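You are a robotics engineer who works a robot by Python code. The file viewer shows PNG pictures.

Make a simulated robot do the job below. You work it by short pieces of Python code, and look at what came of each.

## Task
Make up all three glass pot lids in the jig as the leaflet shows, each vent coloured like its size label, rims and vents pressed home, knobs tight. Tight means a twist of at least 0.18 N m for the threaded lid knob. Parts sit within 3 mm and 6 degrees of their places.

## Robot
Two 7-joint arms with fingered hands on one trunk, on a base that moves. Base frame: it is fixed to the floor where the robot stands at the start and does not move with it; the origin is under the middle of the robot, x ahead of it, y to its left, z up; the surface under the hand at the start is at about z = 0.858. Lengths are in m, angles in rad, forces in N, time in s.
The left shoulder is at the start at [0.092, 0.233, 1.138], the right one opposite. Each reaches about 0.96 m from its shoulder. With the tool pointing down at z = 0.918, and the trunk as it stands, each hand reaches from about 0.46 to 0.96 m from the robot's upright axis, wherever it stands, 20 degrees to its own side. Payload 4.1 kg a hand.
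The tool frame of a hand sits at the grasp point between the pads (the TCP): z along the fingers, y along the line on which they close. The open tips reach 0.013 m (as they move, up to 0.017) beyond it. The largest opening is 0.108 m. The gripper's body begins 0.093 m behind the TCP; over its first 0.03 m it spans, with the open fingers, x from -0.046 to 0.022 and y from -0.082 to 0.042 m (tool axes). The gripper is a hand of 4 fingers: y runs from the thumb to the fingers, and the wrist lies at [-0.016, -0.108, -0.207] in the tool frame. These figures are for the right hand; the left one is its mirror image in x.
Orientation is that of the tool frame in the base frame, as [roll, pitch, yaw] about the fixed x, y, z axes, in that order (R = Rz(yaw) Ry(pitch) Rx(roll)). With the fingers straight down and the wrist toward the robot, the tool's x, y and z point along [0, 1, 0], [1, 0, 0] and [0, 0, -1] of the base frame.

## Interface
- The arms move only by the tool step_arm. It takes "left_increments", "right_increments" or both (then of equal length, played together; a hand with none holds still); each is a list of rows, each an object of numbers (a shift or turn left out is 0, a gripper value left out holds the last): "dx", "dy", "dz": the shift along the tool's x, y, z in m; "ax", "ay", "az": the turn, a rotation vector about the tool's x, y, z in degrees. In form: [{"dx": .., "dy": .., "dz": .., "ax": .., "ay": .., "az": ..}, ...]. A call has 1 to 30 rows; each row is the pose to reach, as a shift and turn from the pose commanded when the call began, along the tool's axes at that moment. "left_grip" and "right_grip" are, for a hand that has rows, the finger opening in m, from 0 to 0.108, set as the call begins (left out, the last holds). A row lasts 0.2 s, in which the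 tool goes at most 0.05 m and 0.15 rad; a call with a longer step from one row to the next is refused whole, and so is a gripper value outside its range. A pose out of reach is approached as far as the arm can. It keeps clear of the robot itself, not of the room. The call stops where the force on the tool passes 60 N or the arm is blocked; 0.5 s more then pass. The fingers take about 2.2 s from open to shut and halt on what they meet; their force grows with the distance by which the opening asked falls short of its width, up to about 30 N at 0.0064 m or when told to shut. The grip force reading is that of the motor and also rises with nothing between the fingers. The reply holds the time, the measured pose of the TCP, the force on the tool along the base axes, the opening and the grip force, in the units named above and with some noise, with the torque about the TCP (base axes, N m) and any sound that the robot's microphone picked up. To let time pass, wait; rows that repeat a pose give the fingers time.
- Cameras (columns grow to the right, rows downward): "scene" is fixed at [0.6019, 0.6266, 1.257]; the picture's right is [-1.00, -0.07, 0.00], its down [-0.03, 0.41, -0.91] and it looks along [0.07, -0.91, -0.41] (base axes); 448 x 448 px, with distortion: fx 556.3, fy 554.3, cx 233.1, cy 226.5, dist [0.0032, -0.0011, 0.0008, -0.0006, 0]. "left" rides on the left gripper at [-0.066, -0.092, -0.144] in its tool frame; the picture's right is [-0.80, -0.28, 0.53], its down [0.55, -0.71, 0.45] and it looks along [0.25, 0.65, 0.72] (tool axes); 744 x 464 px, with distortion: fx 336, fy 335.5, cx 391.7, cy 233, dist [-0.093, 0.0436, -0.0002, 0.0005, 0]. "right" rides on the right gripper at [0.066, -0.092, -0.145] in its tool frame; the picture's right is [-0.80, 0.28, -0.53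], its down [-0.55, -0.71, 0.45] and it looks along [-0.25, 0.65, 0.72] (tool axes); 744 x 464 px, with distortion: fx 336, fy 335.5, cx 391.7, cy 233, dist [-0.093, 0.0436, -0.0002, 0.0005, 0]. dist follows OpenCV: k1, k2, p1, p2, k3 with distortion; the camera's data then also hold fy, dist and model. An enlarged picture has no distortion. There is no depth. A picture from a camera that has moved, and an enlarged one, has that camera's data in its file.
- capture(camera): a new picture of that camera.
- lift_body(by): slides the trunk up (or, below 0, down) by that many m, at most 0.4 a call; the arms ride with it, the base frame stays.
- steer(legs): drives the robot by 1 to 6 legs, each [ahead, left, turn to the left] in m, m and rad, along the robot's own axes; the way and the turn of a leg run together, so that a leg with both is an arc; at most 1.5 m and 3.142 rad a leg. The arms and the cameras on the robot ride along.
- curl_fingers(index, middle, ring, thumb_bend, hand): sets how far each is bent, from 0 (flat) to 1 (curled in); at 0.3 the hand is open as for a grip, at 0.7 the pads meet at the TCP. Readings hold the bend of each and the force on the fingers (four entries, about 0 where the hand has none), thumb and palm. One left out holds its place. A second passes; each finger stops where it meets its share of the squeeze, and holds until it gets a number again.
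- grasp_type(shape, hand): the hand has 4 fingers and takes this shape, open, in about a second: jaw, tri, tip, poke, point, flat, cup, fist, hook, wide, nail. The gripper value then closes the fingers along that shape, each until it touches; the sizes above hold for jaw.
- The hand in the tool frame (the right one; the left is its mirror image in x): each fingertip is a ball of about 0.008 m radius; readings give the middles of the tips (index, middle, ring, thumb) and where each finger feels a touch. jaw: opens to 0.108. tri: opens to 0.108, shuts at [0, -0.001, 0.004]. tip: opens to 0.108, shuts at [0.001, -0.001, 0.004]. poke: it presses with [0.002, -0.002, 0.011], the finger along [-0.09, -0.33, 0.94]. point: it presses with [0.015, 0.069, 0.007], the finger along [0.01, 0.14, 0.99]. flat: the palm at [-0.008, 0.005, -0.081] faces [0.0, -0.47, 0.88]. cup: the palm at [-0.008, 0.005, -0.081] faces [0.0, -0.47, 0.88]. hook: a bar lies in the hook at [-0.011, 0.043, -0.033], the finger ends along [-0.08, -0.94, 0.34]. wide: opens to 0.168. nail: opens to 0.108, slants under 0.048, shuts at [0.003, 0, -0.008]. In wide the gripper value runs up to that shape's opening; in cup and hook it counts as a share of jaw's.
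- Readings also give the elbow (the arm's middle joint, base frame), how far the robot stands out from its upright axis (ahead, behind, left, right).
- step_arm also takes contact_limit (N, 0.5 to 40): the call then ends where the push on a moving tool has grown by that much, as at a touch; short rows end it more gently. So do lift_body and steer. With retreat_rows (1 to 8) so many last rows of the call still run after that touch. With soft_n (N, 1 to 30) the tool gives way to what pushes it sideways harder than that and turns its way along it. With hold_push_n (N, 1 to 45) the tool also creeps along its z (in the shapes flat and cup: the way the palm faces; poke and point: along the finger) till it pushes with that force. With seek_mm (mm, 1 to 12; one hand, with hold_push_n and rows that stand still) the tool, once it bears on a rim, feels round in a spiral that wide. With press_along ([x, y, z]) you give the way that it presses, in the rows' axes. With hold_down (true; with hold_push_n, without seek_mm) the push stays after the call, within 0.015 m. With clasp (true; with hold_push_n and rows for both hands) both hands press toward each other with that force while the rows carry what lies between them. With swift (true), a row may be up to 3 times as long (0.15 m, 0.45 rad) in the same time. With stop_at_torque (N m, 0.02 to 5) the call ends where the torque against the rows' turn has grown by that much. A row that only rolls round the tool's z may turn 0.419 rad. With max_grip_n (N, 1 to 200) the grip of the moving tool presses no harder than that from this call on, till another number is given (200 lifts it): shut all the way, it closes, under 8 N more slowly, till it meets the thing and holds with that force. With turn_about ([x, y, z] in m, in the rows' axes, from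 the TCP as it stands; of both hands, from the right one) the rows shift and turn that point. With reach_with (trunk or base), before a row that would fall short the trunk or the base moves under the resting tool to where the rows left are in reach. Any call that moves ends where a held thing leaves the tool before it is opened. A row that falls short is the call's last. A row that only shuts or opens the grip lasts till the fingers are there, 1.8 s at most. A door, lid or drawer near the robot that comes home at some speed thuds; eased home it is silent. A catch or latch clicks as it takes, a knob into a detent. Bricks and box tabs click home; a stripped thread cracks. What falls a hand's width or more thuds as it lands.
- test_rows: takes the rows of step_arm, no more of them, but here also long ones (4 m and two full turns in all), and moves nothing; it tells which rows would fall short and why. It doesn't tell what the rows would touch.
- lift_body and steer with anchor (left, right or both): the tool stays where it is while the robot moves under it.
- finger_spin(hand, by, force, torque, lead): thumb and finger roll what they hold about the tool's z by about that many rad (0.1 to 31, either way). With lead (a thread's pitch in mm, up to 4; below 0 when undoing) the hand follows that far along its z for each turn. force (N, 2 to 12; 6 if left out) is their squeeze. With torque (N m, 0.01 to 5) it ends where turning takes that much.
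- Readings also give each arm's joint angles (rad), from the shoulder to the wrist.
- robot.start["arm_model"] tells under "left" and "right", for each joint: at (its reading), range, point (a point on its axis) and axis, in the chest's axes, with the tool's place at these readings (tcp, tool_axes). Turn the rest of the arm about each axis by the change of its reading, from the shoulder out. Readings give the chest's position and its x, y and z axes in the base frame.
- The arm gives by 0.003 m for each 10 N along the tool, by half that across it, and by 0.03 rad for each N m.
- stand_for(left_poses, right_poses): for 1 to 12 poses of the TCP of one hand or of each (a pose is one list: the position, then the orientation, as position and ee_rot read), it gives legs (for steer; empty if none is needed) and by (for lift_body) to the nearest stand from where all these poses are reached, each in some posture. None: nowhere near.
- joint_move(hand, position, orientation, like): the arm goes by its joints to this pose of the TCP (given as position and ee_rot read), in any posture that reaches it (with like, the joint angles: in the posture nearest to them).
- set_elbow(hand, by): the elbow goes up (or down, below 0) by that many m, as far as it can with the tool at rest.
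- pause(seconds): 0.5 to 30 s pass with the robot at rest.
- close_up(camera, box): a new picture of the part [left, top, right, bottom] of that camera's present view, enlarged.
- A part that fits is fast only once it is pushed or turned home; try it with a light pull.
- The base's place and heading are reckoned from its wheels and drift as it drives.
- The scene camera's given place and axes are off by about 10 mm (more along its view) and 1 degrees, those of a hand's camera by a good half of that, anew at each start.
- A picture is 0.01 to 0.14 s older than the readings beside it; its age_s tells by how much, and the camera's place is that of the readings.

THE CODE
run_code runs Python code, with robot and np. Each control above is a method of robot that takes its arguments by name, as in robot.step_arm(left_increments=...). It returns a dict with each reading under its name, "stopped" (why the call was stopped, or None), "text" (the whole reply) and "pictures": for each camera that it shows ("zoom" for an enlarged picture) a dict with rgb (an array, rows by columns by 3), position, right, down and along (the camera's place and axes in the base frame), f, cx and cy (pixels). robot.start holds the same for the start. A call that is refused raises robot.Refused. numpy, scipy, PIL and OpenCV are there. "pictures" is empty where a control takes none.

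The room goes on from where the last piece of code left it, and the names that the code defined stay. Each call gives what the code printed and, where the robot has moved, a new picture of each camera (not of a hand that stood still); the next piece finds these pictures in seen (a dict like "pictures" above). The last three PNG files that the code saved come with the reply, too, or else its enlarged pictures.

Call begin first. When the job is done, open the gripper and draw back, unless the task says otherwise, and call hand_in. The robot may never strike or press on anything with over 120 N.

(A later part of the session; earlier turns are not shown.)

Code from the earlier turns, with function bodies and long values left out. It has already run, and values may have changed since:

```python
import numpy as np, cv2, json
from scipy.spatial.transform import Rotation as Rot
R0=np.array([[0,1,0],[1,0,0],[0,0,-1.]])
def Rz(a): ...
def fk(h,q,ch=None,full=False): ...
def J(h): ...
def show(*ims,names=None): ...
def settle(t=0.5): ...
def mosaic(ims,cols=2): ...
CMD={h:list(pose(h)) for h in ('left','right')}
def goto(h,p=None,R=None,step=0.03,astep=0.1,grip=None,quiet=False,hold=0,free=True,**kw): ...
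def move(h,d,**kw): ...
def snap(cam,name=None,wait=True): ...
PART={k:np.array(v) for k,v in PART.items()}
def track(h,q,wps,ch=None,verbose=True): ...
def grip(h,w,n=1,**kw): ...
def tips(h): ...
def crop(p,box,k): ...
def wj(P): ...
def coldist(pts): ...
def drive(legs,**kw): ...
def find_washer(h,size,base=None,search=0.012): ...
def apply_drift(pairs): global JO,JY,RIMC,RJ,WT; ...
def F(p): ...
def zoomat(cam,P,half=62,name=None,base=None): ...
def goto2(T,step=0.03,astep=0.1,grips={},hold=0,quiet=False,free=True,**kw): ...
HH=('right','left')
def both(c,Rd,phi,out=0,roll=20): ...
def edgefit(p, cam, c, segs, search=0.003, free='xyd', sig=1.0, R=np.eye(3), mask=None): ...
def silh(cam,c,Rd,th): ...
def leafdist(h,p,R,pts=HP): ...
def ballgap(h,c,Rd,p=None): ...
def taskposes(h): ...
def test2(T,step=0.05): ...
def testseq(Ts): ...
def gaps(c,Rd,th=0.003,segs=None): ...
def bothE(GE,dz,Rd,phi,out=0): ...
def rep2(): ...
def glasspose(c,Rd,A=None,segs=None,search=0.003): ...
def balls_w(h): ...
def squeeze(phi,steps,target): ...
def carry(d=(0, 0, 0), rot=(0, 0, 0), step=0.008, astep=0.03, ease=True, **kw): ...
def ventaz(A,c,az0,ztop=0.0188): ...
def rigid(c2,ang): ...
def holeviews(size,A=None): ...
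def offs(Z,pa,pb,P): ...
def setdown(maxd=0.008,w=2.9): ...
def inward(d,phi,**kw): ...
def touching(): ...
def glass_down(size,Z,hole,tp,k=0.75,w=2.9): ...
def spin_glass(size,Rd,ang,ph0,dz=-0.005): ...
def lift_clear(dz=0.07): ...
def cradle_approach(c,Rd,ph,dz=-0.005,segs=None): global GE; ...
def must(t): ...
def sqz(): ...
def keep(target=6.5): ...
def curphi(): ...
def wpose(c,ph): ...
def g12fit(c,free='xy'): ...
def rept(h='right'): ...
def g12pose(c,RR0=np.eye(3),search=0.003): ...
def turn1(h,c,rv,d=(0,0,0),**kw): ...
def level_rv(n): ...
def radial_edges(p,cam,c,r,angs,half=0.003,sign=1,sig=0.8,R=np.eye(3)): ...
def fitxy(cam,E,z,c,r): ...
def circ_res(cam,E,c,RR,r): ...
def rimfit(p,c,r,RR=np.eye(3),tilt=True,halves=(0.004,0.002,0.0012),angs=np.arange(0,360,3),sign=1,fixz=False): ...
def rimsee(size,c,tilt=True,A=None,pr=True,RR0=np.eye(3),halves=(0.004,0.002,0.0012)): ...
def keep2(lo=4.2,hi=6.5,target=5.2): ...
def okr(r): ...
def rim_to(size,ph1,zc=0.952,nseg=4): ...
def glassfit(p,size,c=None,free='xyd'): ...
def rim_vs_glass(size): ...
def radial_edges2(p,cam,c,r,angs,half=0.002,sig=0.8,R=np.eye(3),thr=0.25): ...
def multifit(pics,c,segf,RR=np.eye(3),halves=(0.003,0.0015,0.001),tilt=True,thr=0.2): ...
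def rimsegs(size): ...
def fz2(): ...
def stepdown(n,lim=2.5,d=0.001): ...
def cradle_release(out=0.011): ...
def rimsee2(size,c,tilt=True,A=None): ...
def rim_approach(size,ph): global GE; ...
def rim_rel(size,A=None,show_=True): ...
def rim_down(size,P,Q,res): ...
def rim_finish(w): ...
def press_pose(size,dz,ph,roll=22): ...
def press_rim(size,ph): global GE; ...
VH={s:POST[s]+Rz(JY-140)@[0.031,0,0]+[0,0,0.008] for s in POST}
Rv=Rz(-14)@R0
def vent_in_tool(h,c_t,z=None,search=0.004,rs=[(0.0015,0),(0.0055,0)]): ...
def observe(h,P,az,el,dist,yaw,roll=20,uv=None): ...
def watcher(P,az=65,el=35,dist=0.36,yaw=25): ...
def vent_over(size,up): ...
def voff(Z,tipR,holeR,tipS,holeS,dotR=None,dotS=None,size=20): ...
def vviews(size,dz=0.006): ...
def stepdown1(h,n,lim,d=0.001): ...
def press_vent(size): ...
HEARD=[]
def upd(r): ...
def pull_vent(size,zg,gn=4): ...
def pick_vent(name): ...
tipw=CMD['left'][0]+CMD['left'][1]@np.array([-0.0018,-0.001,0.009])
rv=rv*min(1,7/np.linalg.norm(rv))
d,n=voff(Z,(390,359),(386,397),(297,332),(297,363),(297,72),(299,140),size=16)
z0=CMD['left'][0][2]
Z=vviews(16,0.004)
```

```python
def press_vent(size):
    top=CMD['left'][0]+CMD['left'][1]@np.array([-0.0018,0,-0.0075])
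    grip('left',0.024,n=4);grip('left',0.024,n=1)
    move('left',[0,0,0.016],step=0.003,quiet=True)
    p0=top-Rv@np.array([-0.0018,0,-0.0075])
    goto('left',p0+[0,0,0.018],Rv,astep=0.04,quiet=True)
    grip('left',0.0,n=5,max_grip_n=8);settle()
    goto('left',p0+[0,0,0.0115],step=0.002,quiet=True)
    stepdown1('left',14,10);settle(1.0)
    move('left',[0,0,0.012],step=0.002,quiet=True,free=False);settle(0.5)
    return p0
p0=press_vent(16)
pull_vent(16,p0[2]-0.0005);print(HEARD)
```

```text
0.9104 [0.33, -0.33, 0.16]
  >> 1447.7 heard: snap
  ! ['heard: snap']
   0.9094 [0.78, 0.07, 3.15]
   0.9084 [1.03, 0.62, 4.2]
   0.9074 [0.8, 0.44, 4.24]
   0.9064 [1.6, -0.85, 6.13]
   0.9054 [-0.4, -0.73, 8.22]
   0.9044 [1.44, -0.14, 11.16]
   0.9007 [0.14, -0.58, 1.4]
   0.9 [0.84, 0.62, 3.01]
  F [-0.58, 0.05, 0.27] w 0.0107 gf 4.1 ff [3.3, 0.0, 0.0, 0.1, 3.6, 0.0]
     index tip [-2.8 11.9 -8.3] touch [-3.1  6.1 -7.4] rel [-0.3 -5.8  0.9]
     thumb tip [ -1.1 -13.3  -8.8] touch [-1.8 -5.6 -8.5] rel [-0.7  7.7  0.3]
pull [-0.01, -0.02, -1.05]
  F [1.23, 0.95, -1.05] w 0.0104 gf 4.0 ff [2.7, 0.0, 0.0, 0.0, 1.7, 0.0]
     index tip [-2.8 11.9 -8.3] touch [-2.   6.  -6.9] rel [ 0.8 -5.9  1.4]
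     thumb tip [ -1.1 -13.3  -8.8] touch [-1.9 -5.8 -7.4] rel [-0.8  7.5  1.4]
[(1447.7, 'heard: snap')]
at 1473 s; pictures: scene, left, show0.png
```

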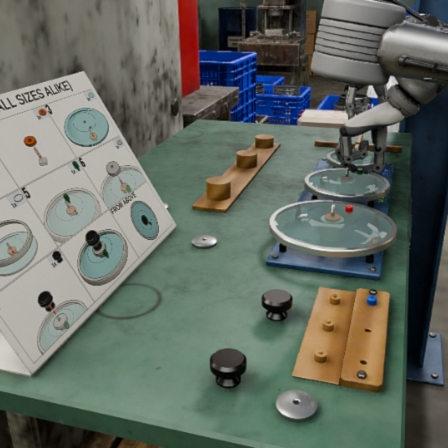

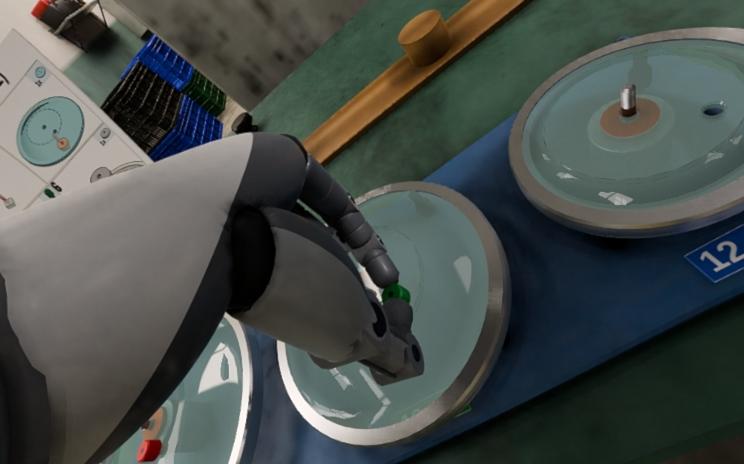

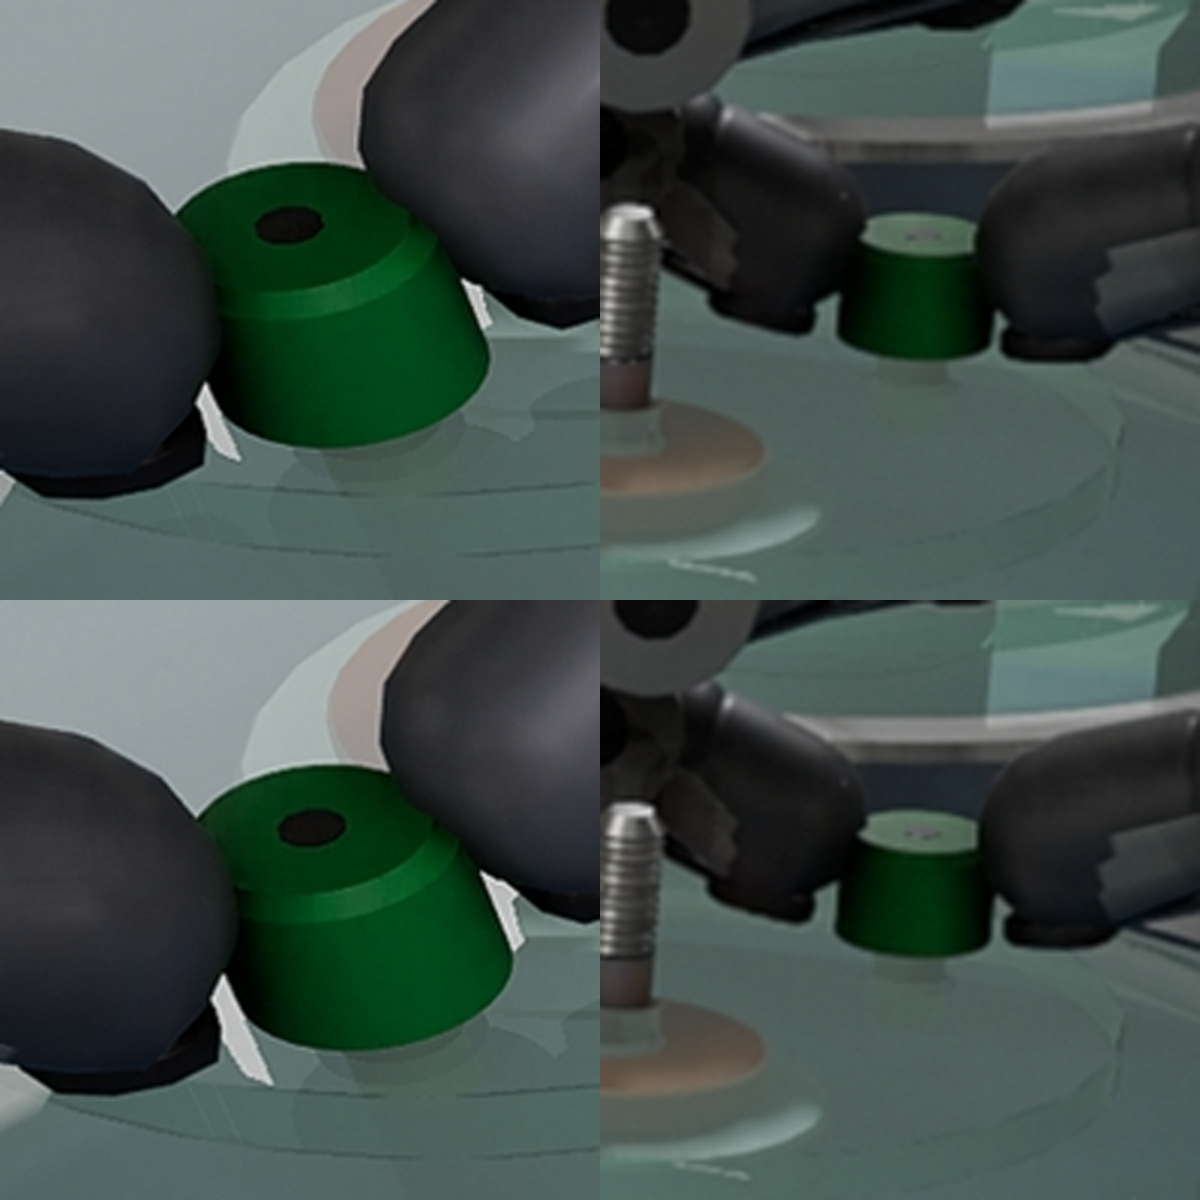

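```python
move('left',[0,0,-0.0012],quiet=True,free=False)
grip('left',0.024,n=5);grip('left',0.024,n=1);settle();rept('left')
move('left',[0,0,0.06],step=0.008,quiet=True)
pick_vent('blue')
```

```text
F [0.12, -0.11, 2.23] w 0.0228 gf 0.0 ff [2.3, 0.0, 0.0, 0.0, 0.0, 0.0]
     index tip [-1.5 18.9 -6.8] touch [-5.2 17.5  2. ] rel [-3.7 -1.4  8.8]
(8, 'every row is in reach')
  vent in tool [-2.45  2.4  11.52] 1.11
  vent in tool [-0.38  1.51 -1.97] 1.37
   0.8625 [-0.01, 0.09, 0.28]
   0.8618 [-0.09, 0.06, 0.0]
   0.8611 [-0.13, -0.14, -0.21]
   0.8604 [0.11, -0.21, -0.01]
   0.8597 [0.57, 0.14, 2.35]
  F [-0.78, 0.54, 2.53] w 0.0082 gf 4.0 ff [4.4, 0.1, 0.1, 0.1, 3.9, 0.1]
     index tip [-1.9 12.9 -8.3] touch [-4.2  7.  -4.4] rel [-2.3 -5.9  3.9]
     thumb tip [ -1.5 -13.2  -8.9] touch [-1.6 -6.5 -7.2] rel [-0.1  6.7  1.7]
  F [-0.32, 0.51, 0.14] w 0.008 gf 4.3 ff [3.3, 0.1, 0.1, 0.0, 3.7, 0.1]
     index tip [-2.6 11.6 -7.7] touch [-2.7  7.7 -7.1] rel [-0.1 -3.9  0.6]
     thumb tip [ -1.  -12.3  -8.7] touch [-2.2 -6.  -6.9] rel [-1.2  6.3  1.8]
  vent in tool [-2.31  2.2  -7.5 ] 1.25
at 1500 s; pictures: scene, left, show0.png
```

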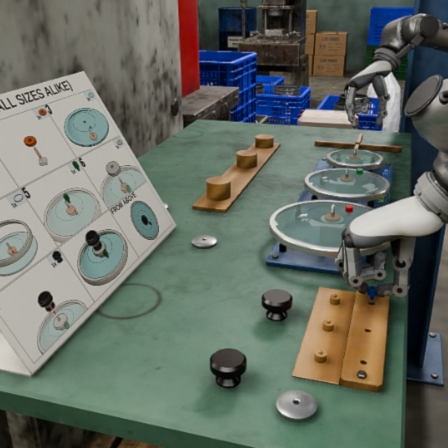

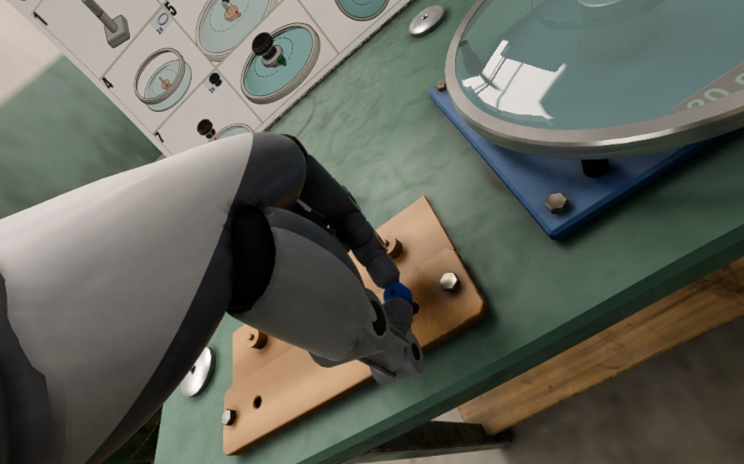

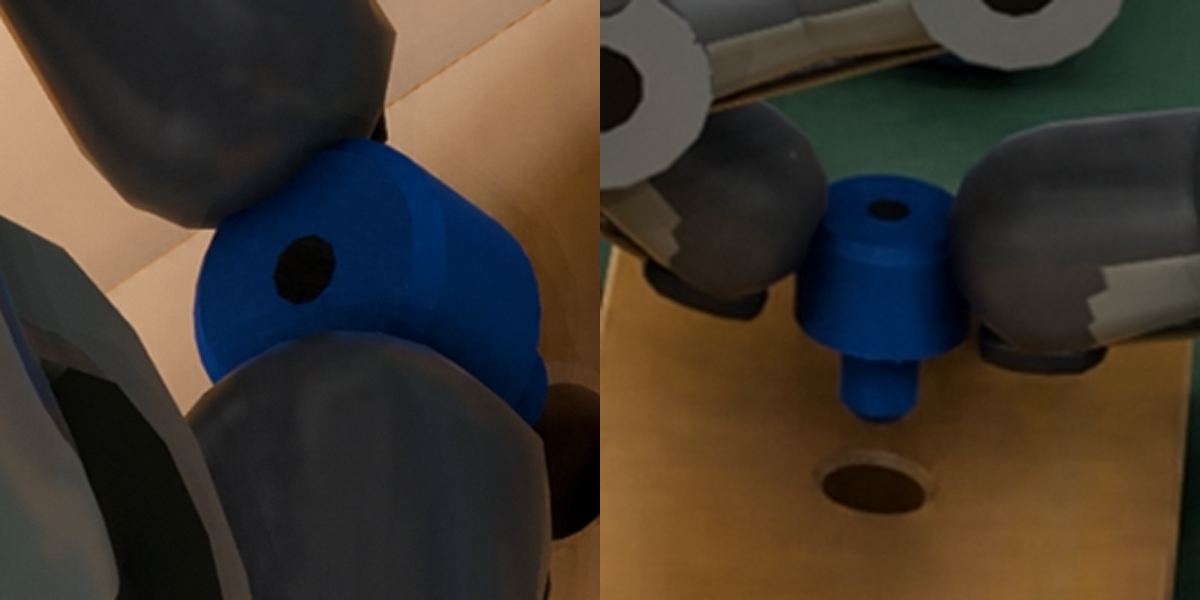

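```python
move('left',[0,0,0.085],step=0.012,quiet=True)
for az in (60,75,90,105):
  for yaw in (-10,10,30):
    for el,dist in ((38,0.32),):
        p,R=observe('right',VH[12],az,el,dist,yaw,35,uv=(170,150));o=track('right',J('right'),[(p,R)],verbose=False)[-1];pts=fk('right',o[0],None,True)[2]
        print(az,yaw,p,np.degrees(Rot.from_matrix(R0.T@Rz(-yaw)@R).as_euler('xyz')).round(0),round(o[1],3),round(o[2],2),round(coldist(pts),3))
```

```text
60 -10 [ 0.2999 -0.8181  0.9174] [14. 29. -4.] 0.0 0.67 0.076
60 10 [ 0.3205 -0.8231  0.925 ] [ 6. 25.  6.] 0.0 0.69 0.079
60 30 [ 0.3405 -0.8251  0.9357] [-1. 19. 16.] 0.0 0.71 0.083
75 -10 [ 0.3382 -0.8278  0.9136] [ 21.  31. -10.] 0.0 0.44 0.074
75 10 [ 0.3605 -0.8294  0.919 ] [12. 28. -1.] 0.0 0.46 0.081
75 30 [ 0.3814 -0.8282  0.9274] [ 4. 23.  8.] 0.0 0.48 0.089
90 -10 [ 0.3765 -0.8302  0.9117] [ 29.  32. -16.] 0.008 0.12 0.129
90 10 [ 0.4003 -0.8279  0.9147] [19. 30. -8.] 0.013 0.15 0.133
90 30 [ 0.4218 -0.8231  0.9208] [10. 27.  1.] 0.014 0.19 0.138
105 -10 [ 0.4131 -0.8259  0.9122] [ 38.  32. -20.] 0.062 0.02 0.186
105 10 [ 0.4382 -0.8192  0.9121] [ 26.  32. -14.] 0.062 0.04 0.195
105 30 [ 0.4598 -0.8104  0.9159] [16. 29. -6.] 0.067 0.08 0.204
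at 1502 s; pictures: scene, left
```

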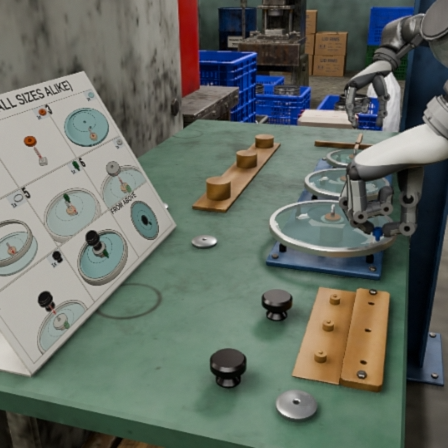

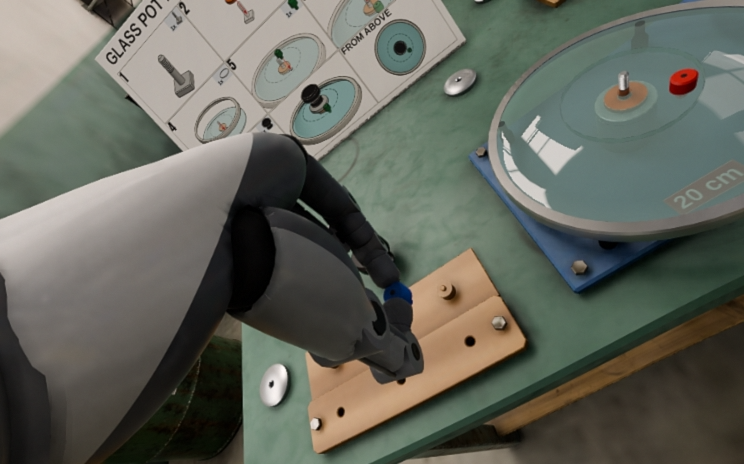

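```python
for az in (35,45,55):
  for yaw in (-25,-10):
    for el,dist in ((38,0.27),(36,0.29)):
        p,R=observe('right',VH[12],az,el,dist,yaw,25,uv=(170,130));o=track('right',J('right'),[(p,R)],verbose=False)[-1];pts=fk('right',o[0],None,True)[2]
        print(az,yaw,el,dist,p,np.degrees(Rot.from_matrix(R0.T@Rz(-yaw)@R).as_euler('xyz')).round(0),round(o[1],3),round(o[2],2),round(coldist(pts),3))
```

```text
35 -25 38 0.27 [ 0.2613 -0.7605  0.8911] [ 8. 23. -4.] 0.0 0.43 0.137
35 -25 36 0.29 [ 0.2485 -0.7698  0.897 ] [ 7. 25. -4.] 0.0 0.43 0.129
35 -10 38 0.27 [ 0.2754 -0.7699  0.8989] [ 3. 19.  4.] 0.0 0.45 0.136
35 -10 36 0.29 [ 0.262  -0.7791  0.9048] [ 1. 21.  4.] 0.0 0.45 0.129
45 -25 38 0.27 [ 0.2781 -0.7713  0.887 ] [13. 26. -8.] 0.0 0.61 0.118
45 -25 36 0.29 [ 0.2674 -0.7828  0.8928] [11. 27. -9.] 0.0 0.63 0.107
45 -10 38 0.27 [ 0.2936 -0.7796  0.8935] [ 6. 22. -1.] 0.0 0.63 0.12
45 -10 36 0.29 [ 0.2824 -0.791   0.8994] [ 5. 23. -2.] 0.0 0.65 0.107
55 -25 38 0.27 [ 0.2954 -0.7801  0.8837] [ 17.  28. -13.] 0.0 0.78 0.11
55 -25 36 0.29 [ 0.2872 -0.7933  0.8894] [ 16.  29. -13.] 0.0 0.76 0.099
55 -10 38 0.27 [ 0.3124 -0.787   0.889 ] [10. 24. -6.] 0.0 0.8 0.112
55 -10 36 0.29 [ 0.3038 -0.8001  0.8948] [ 9. 26. -7.] 0.0 0.79 0.1
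at 1502 s; pictures: none, as the robot has not moved
```

```python
p,R=observe('right',VH[12],40,37,0.29,-10,25,uv=(170,130));print(p)
must(testseq([{'right':(p+[0,0,0.04],R)},{'right':(p,R)}]));okr(goto('right',p+[0,0,0.04],R,quiet=True));okr(goto('right',p,R,quiet=True));print(coldist(fk('right',J('right'),None,True)[2]))
must(testseq([{'left':vent_over(12,0.065)},{'left':vent_over(12,-0.008)}]))
okr(goto('left',*vent_over(12,0.065),step=0.02,quiet=True));okr(goto('left',*vent_over(12,0.006),step=0.006))
Z=vviews(12,0.009);rept('left')
```

```text
[ 0.2721 -0.7853  0.9052]
(3, 'every row is in reach')
0.12089129867962257
(9, 'every row is in reach')
left t 1514.6 pos [0.3694, -0.6136, 0.9098] rpy [179.9   0.1  75.9] F [-0.2, -1.0, 0.1] T [0.02, 0.01, 0.02] w 0.0081 gf 4.4 ff [3.1, 0.1, 0.0, 0.1, 3.1, 0.0] stop None
  F [-0.25, -0.1, 0.11] w 0.0087 gf 4.0 ff [3.3, 0.1, 0.0, 0.0, 3.4, 0.0]
     index tip [-1.8 12.7 -6.8] touch [-1.6  7.1 -6.2] rel [ 0.2 -5.6  0.6]
     thumb tip [ -2.1 -11.9  -9.2] touch [-2.3 -5.5 -6.9] rel [-0.2  6.4  2.3]
at 1515 s; pictures: scene, right, left, show0.png
```

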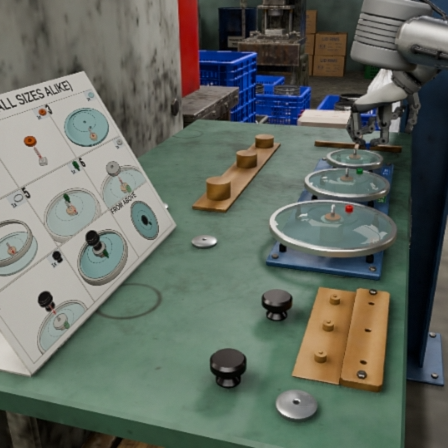

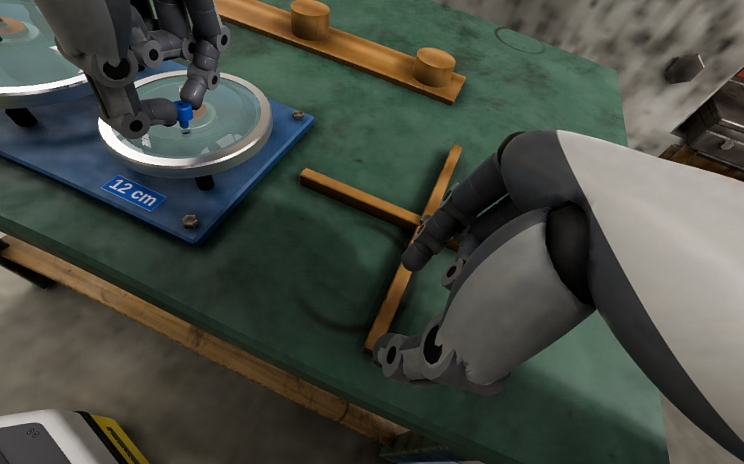

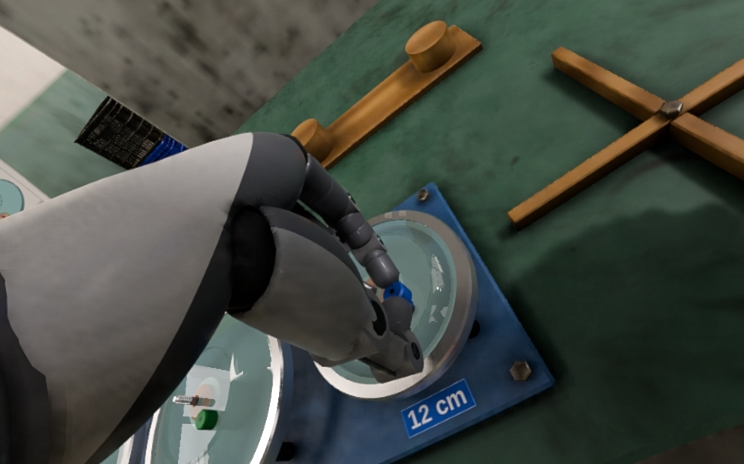

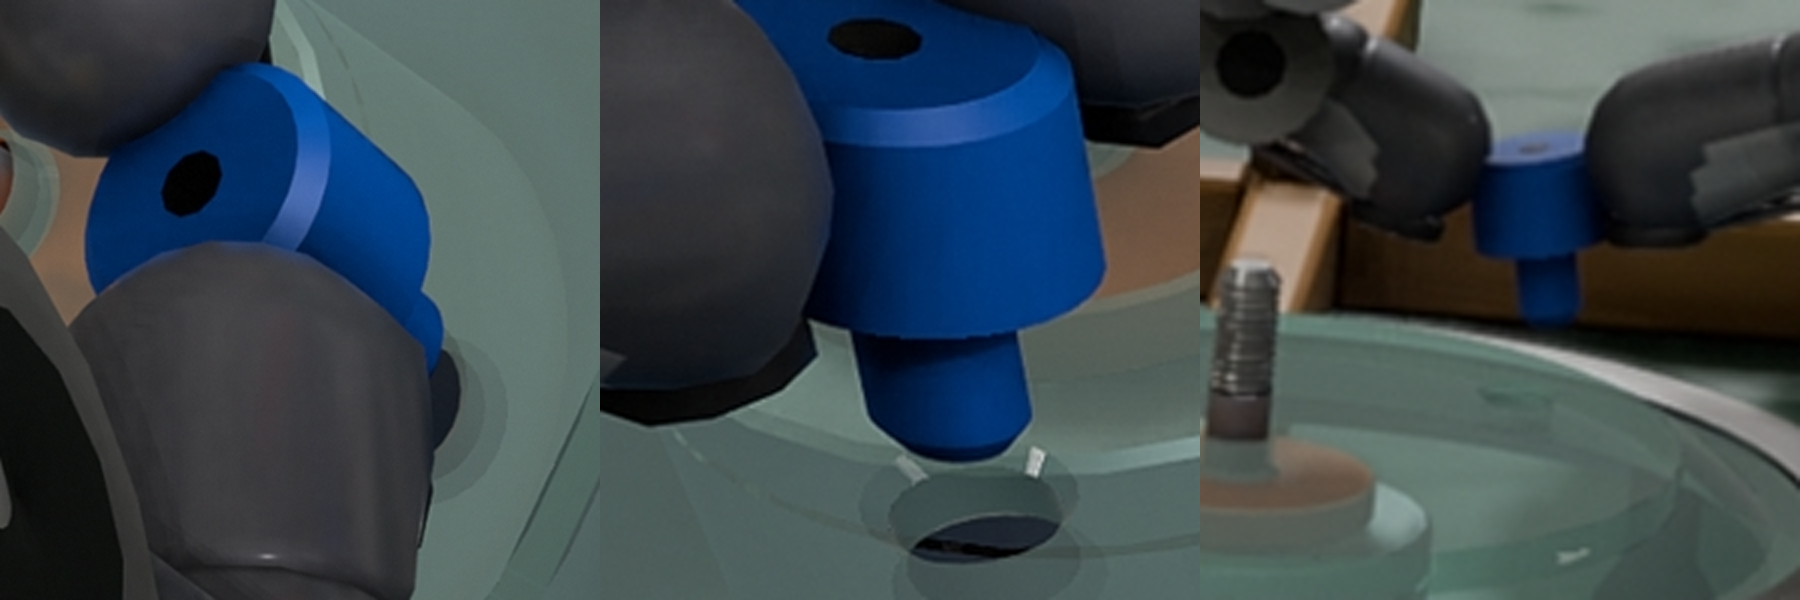

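```python
d,n=voff(Z,(355,436),(369,503),(351,320),(315,395),(275,39),(334,149),size=12)
tipw=CMD['left'][0]+CMD['left'][1]@np.array([-0.0018,-0.001,0.009])
rv=level_rv(n);print(rv);rv=rv*min(1,7/np.linalg.norm(rv))
turn1('left',tipw,rv,d=[-d[0],-d[1],0.0035-d[2]],step=0.002)
Z=vviews(12,0.007);rept('left')
```

```text
d [-3.29 -3.19  6.51] res [-0.03  0.05 -0.04 -0.03]
  d [ 2.98 -0.9  16.43] res [-0.02  0.03 -0.02 -0.02]
  tilt [10.2 -3.1] len 0.016720284783270988
[ -3.1086 -10.2849   0.    ]
  F [0.1, -0.23, -0.03] w 0.0089 gf 4.0 ff [3.3, 0.0, 0.1, 0.1, 3.6, 0.1]
     index tip [-2.9 11.4 -7. ] touch [-2.3  7.5 -5.8] rel [ 0.6 -3.9  1.2]
     thumb tip [ -2.1 -11.9  -9.2] touch [-3.1 -5.7 -6.7] rel [-1.   6.2  2.5]
at 1518 s; pictures: scene, left, show0.png
```

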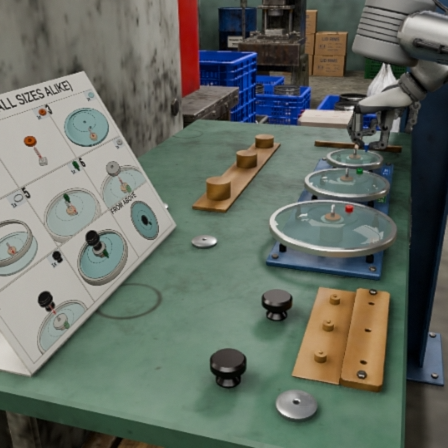

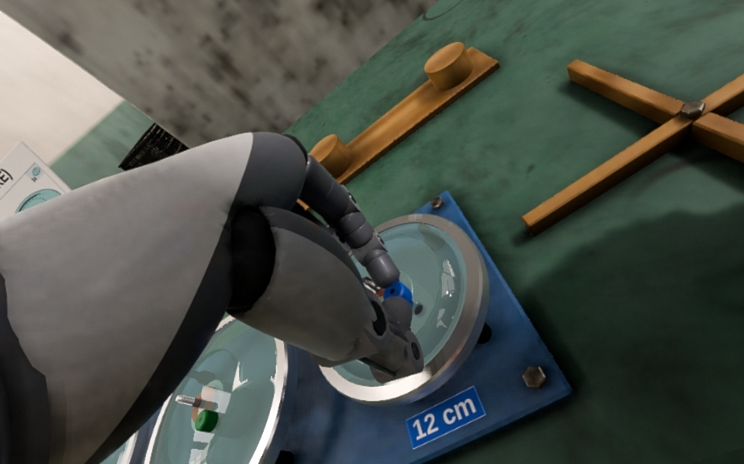

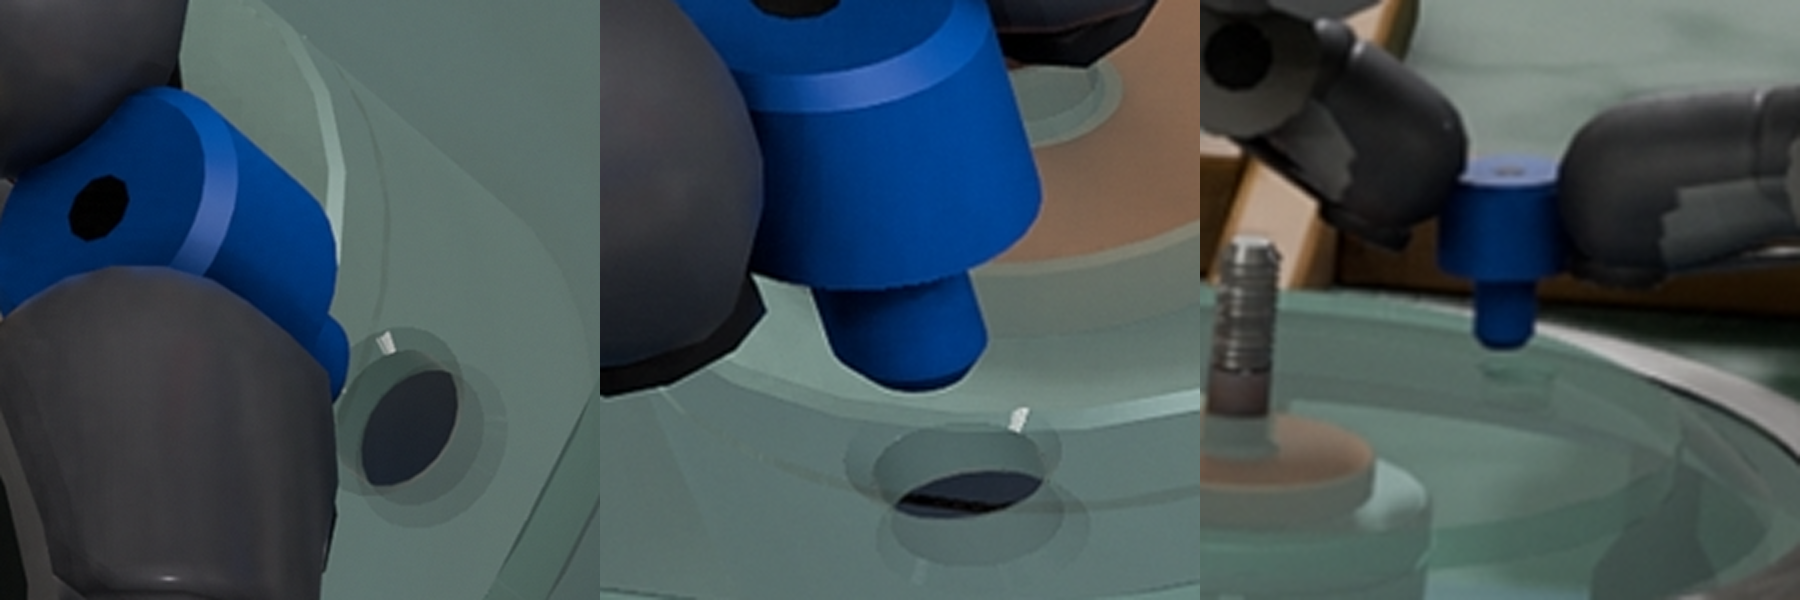

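```python
d,n=voff(Z,(318,366),(353,459),(304,342),(315,371),size=12)
assert np.linalg.norm(d[:2])<0.003
move('left',[-d[0],-d[1],0.0015-d[2]],step=0.001,quiet=True,free=False);Z0=vviews(12,0.006);z0=CMD['left'][0][2]
r=move('left',[0,0,-0.0105],step=0.001,free=False,contact_limit=1.5);settle(1.0);print('down',z0-CMD['left'][0][2]);rept('left')
Z=vviews(12,0.004);show(mosaic(Z0+Z,3))
```

```text
d [1.54 1.19 3.2 ] res [-0.01  0.02 -0.01 -0.01]
  ! ["stopped in row 11 (left hand): the force on the tool changed by as much as was asked; the commanded pose now lies on the row's line, as far along as the tool got"]
left t 1521.9 pos [0.3707, -0.6084, 0.8962] rpy [173.3   0.4  76. ] F [0.5, 0.1, 1.3] T [0.0, 0.0, 0.01] w 0.0079 gf 3.7 ff [2.8, 0.1, 0.1, 0.0, 4.3, 0.0] stop stopped in row 11 (left hand): the force on the tool changed by as much as was asked; the commanded pose now lies on the row's line, as far along as the tool got
down 0.009131218249487483
  F [-0.27, 0.0, 1.57] w 0.0079 gf 3.7 ff [2.9, 0.1, 0.0, 0.1, 4.3, 0.1]
     index tip [-3.3 12.2 -7.5] touch [-2.7  7.4 -6.1] rel [ 0.6 -4.8  1.4]
     thumb tip [ -0.9 -12.1  -8.4] touch [-2.4 -5.2 -4.6] rel [-1.5  6.9  3.8]
at 1523 s; pictures: scene, left, show0.png
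```

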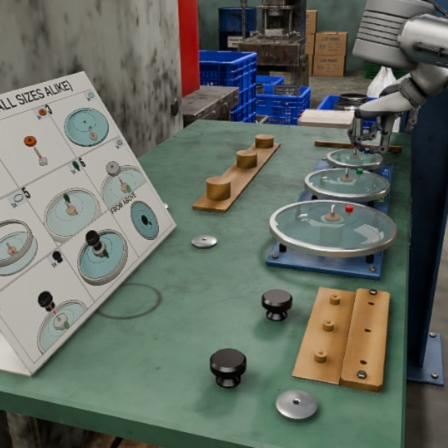

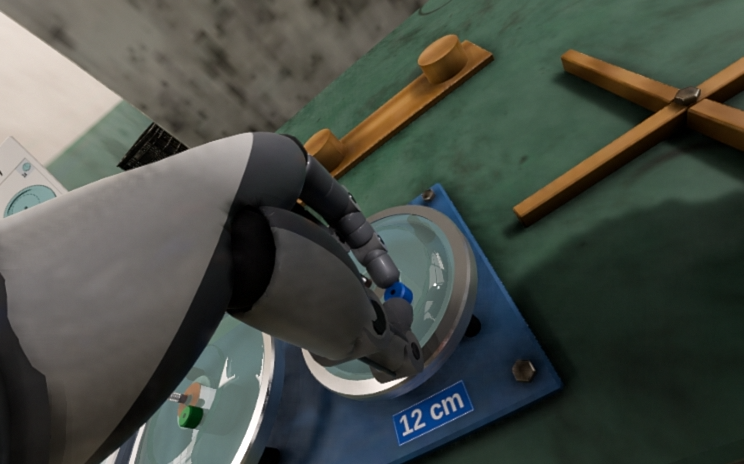

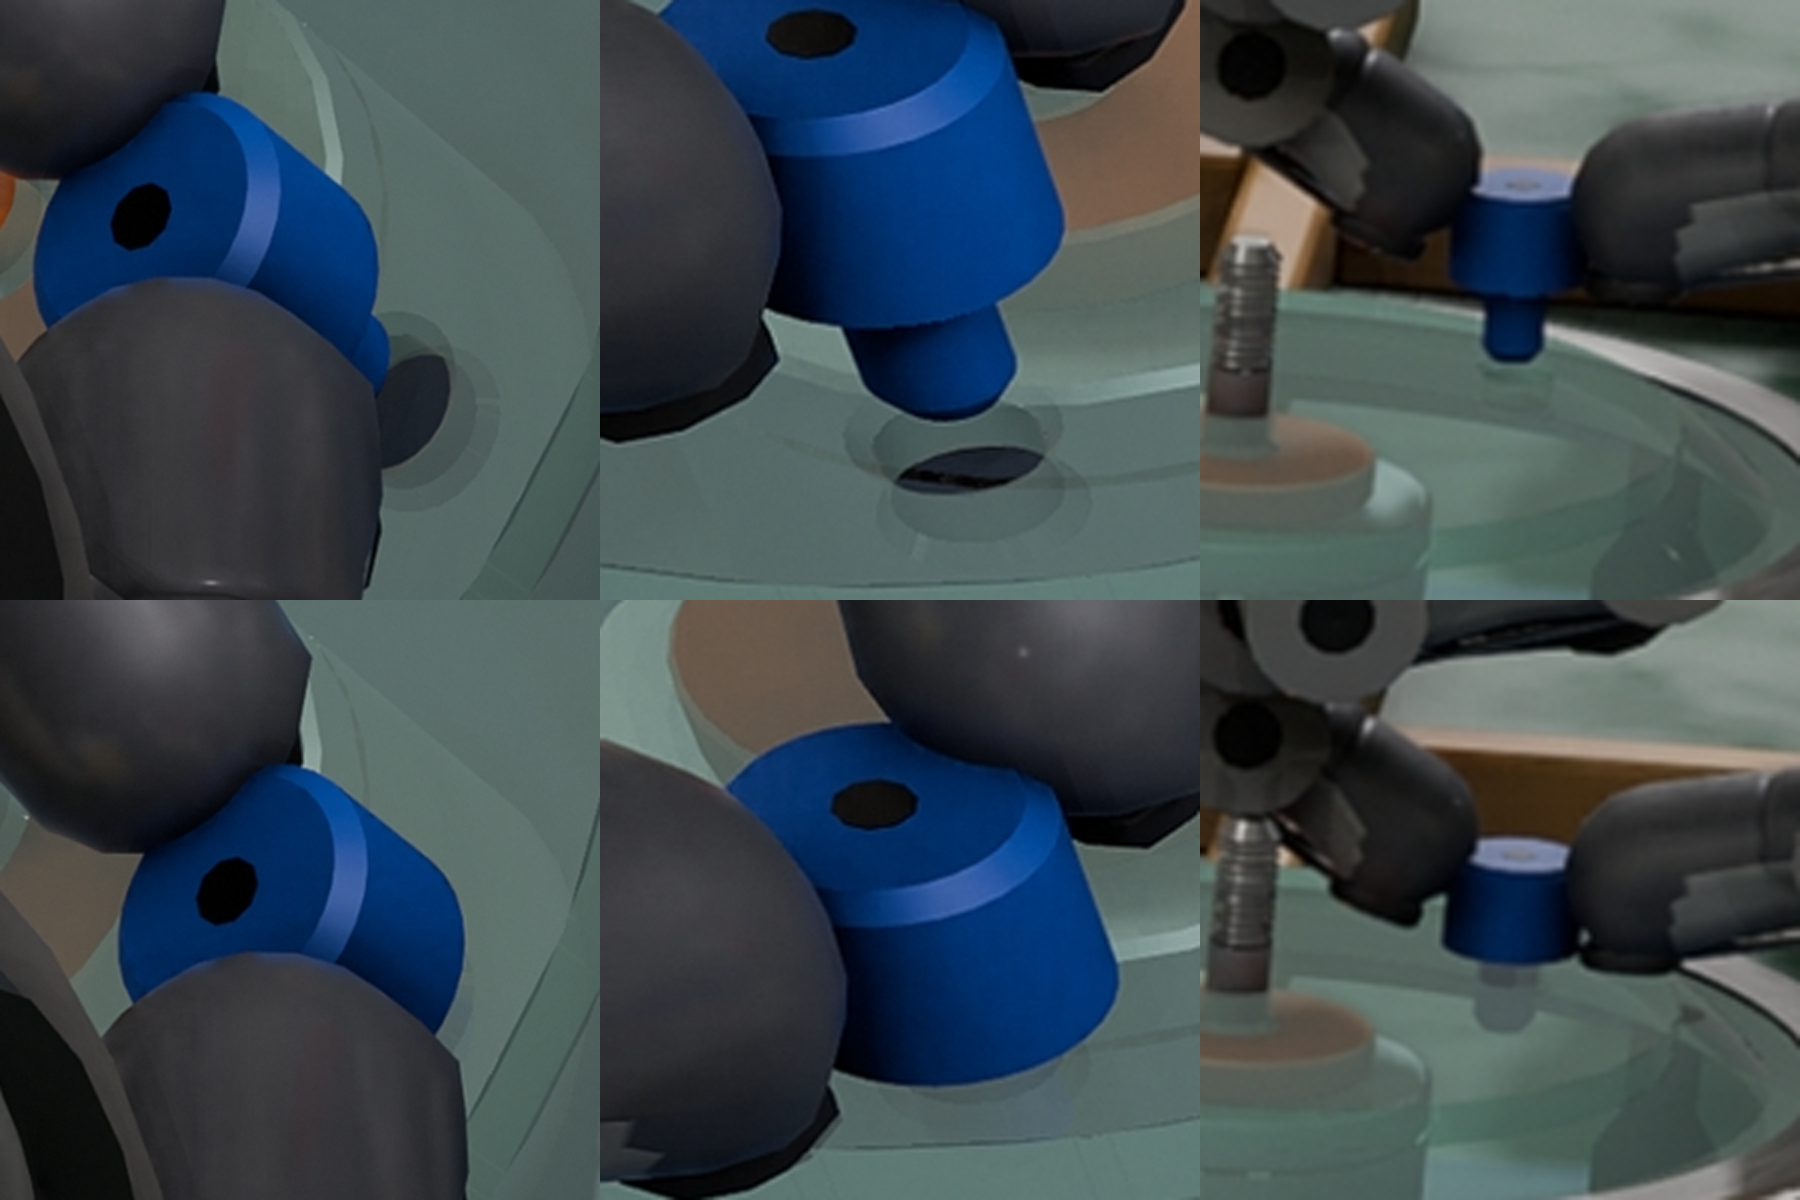

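```python
p0=press_vent(12);print(HEARD)
Z=vviews(12,0.004)
```

```text
0.9069 [-0.13, -0.16, -0.01]
   0.9059 [0.07, -0.19, 0.01]
   0.9049 [0.21, 0.21, 0.38]
  >> 1536.7 heard: snap
  ! ['heard: snap']
   0.9039 [0.1, -0.02, 2.38]
   0.9029 [0.11, 0.85, 4.34]
   0.9019 [-0.19, 0.42, 4.63]
   0.9009 [-0.23, 0.91, 6.36]
   0.8999 [1.71, 1.85, 9.02]
   0.8989 [1.23, -1.22, 9.08]
   0.8979 [1.63, -0.75, 11.56]
[(1447.7, 'heard: snap'), (1536.7, 'heard: snap')]
at 1549 s; pictures: scene, left, show0.png
```

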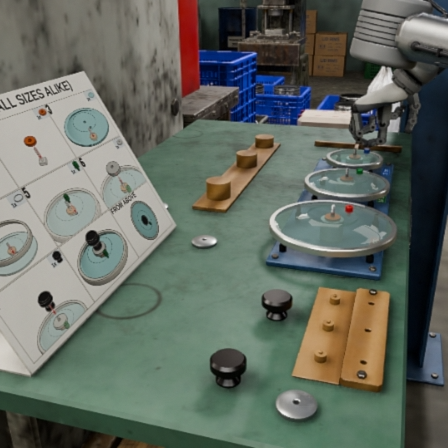

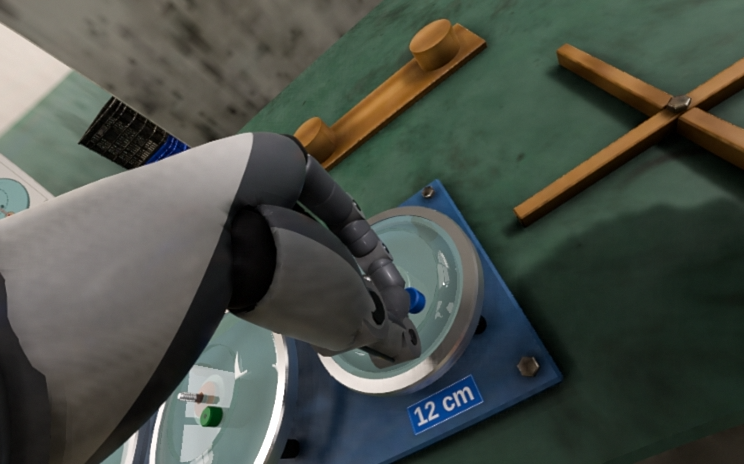

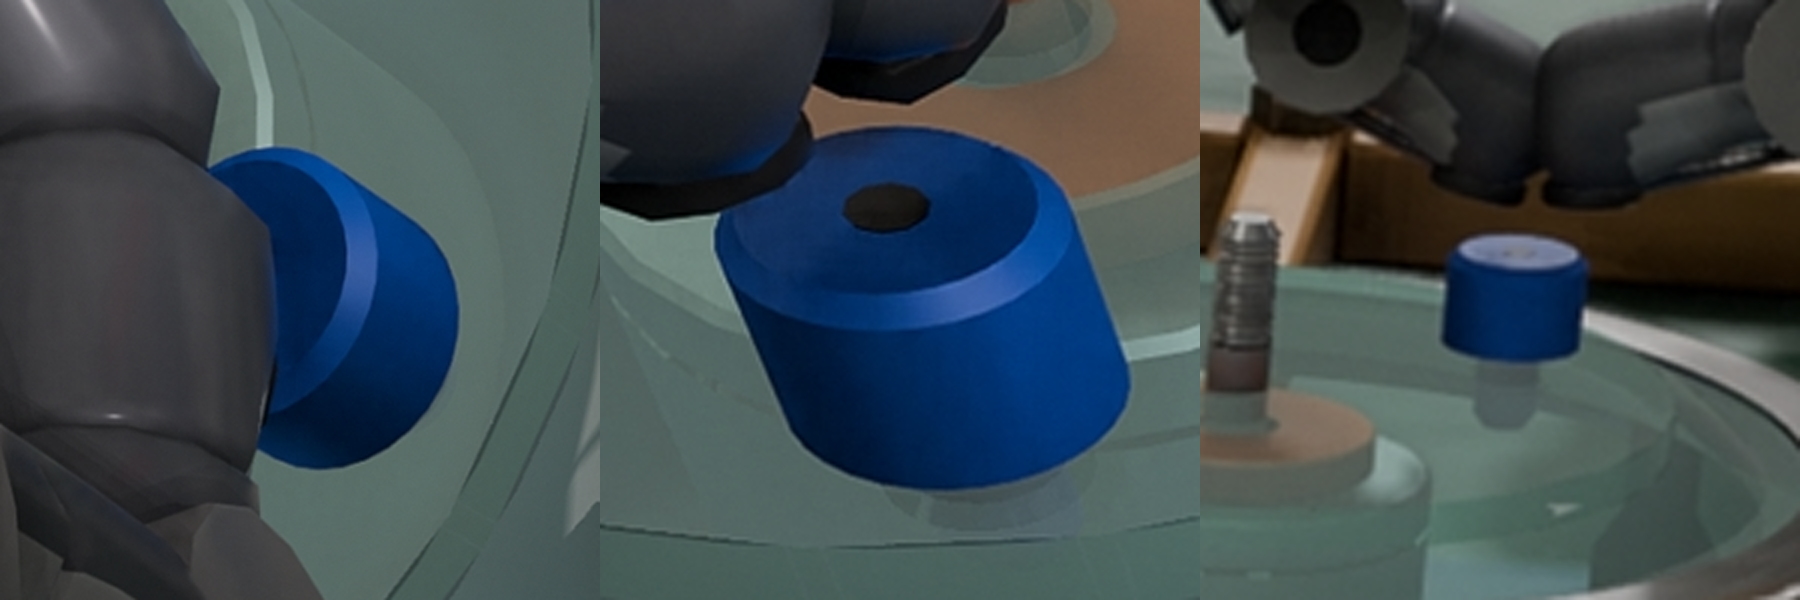

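```python
move('left',[0,0,0.07],step=0.015,quiet=True)
move('right',[0,0,0.08],quiet=True)
for nm in ('wa','wb','wc','k1','k2','k3'):
  P=PART[nm].copy();P[2]=0.852 if nm[0]=='w' else 0.872
  for h in HH:
    out=[]
    for yaw in (-50,-30,-14,5,25,50):
        R=Rz(yaw)@R0;o=track(h,J(h),[(P+[0,0,0.12],R),(P,R)],verbose=False)
        out.append((yaw,round(float(max(o[0][1],o[1][1])),3),round(float(o[-1][2]),2),round(float(min(leafdist(h,P,R),leafdist(h,P+[0,0,0.08],R))),3)))
    print(nm,h,out)
```

```text
wa right [(-50, 0.199, 0.08, 0.04), (-30, 0.08, 0.13, 0.033), (-14, 0.029, 0.0, 0.031), (5, 0.046, 0.06, 0.031), (25, 0.023, 0.16, 0.027), (50, 0.056, 0.0, 0.031)]
wa left [(-50, 0.046, 0.0, 0.027), (-30, 0.0, 0.54, 0.032), (-14, 0.0, 0.88, 0.031), (5, 0.0, 0.82, 0.033), (25, 0.0, 0.7, 0.04), (50, 0.0, 0.52, 0.056)]
wb right [(-50, 0.133, 0.0, 0.082), (-30, 0.122, 0.02, 0.066), (-14, 0.124, 0.06, 0.053), (5, 0.137, 0.14, 0.04), (25, 0.127, 0.38, 0.031), (50, 0.172, 0.26, 0.022)]
wb left [(-50, 0.153, 0.0, 0.013), (-30, 0.0, 0.15, 0.02), (-14, 0.0, 0.59, 0.029), (5, 0.0, 0.67, 0.015), (25, 0.0, 0.46, 0.017), (50, 0.19, 0.0, 0.016)]
wc right [(-50, 0.338, 0.0, 0.245), (-30, 0.552, 0.0, 0.24), (-14, 0.571, 0.0, 0.241), (5, 0.571, 0.0, 0.236), (25, 0.697, 0.0, 0.231), (50, 0.451, 0.0, 0.236)]
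wc left [(-50, 0.287, 0.0, 0.232), (-30, 0.158, 0.0, 0.237), (-14, 0.019, 0.0, 0.241), (5, 0.0, 0.42, 0.24), (25, 0.0, 0.48, 0.245), (50, 0.0, 0.53, 0.26)]
k1 right [(-50, 0.173, 0.0, 0.195), (-30, 0.544, 0.0, 0.191), (-14, 0.183, 0.0, 0.189), (5, 0.091, 0.0, 0.186), (25, 0.038, 0.0, 0.181), (50, 0.072, 0.0, 0.185)]
k1 left [(-50, 0.204, 0.0, 0.181), (-30, 0.0, 0.27, 0.186), (-14, 0.0, 0.48, 0.189), (5, 0.0, 0.42, 0.191), (25, 0.0, 0.43, 0.196), (50, 0.0, 0.45, 0.21)]
k2 right [(-50, 0.45, 0.0, 0.173), (-30, 0.48, 0.0, 0.167), (-14, 0.303, 0.0, 0.165), (5, 0.273, 0.0, 0.162), (25, 0.249, 0.0, 0.158), (50, 0.306, 0.1, 0.162)]
k2 left [(-50, 0.317, 0.0, 0.158), (-30, 0.189, 0.0, 0.163), (-14, 0.003, 0.07, 0.165), (5, 0.0, 0.58, 0.167), (25, 0.0, 0.65, 0.173), (50, 0.0, 0.68, 0.187)]
k3 right [(-50, 0.21, 0.06, 0.1), (-30, 0.207, 0.09, 0.102), (-14, 0.204, 0.0, 0.091), (5, 0.22, 0.37, 0.077), (25, 0.243, 0.18, 0.062), (50, 0.256, 0.33, 0.046)]
k3 left [(-50, 0.394, 0.0, 0.031), (-30, 0.19, 0.0, 0.021), (-14, 0.209, 0.01, 0.026), (5, 0.252, 0.0, 0.042), (25, 0.315, 0.0, 0.04), (50, 0.175, 0.0, 0.023)]
at 1552 s; pictures: scene, right, left
```

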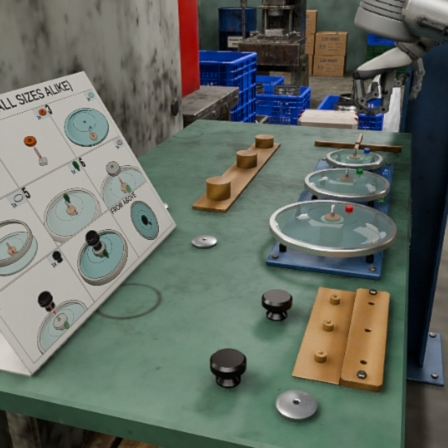

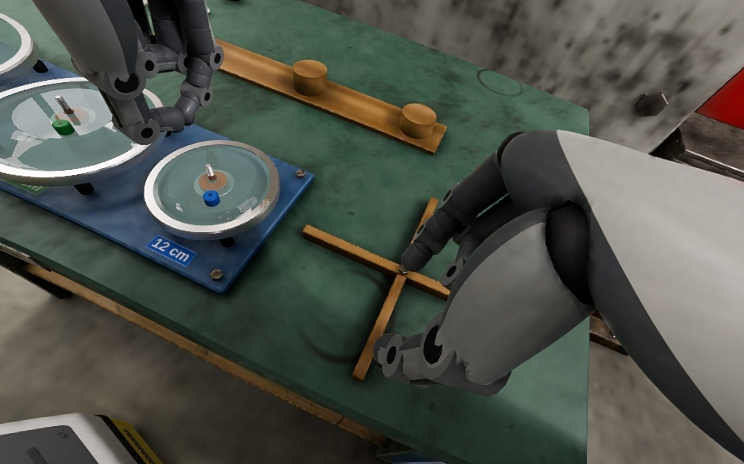

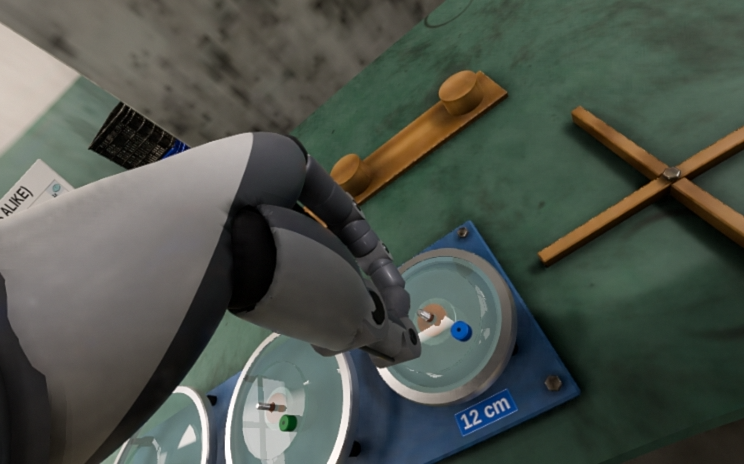

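```python
Rw=Rz(15)@R0;c=np.r_[PART['wc'][:2],0.8585]
grip('left',0.047,n=1,max_grip_n=200)
seq=[{'left':(np.array([0.50,-0.15,1.0]),Rz(0)@R0)},{'left':(c+[0,0,0.12],Rw)},{'left':(c+[0,0,0.025],Rw)}]
must(testseq(seq+[{'left':(c-[0,0,0.007],Rw)}]))
for T in seq[:2]: okr(goto2(T,quiet=True))
okr(goto2(seq[2],step=0.015));settle();print((tips('left')*1000).round(1).tolist())
b=snap('left');z=zoomat('left',c,80,base=b);s=zoomat('scene',c,45);show(z,crop(s,(0,74,448,374),3))
```

```text
(13, 'every row is in reach')
left t 1562.7 pos [0.565, 0.1575, 0.8821] rpy [180.    0.1 104.9] F [0.1, 0.4, -0.2] T [0.0, 0.0, -0.01] w 0.048 gf 0.0 ff [0.1, 0.0, 0.1, 0.0, 0.0, 0.0] stop None
[[-0.2, 31.5, -8.3], [10.8, -4.1, -50.6], [27.5, -7.7, -60.3], [1.9, -32.7, -8.1]]
at 1564 s; pictures: scene, left, show0.png, show1.png
```

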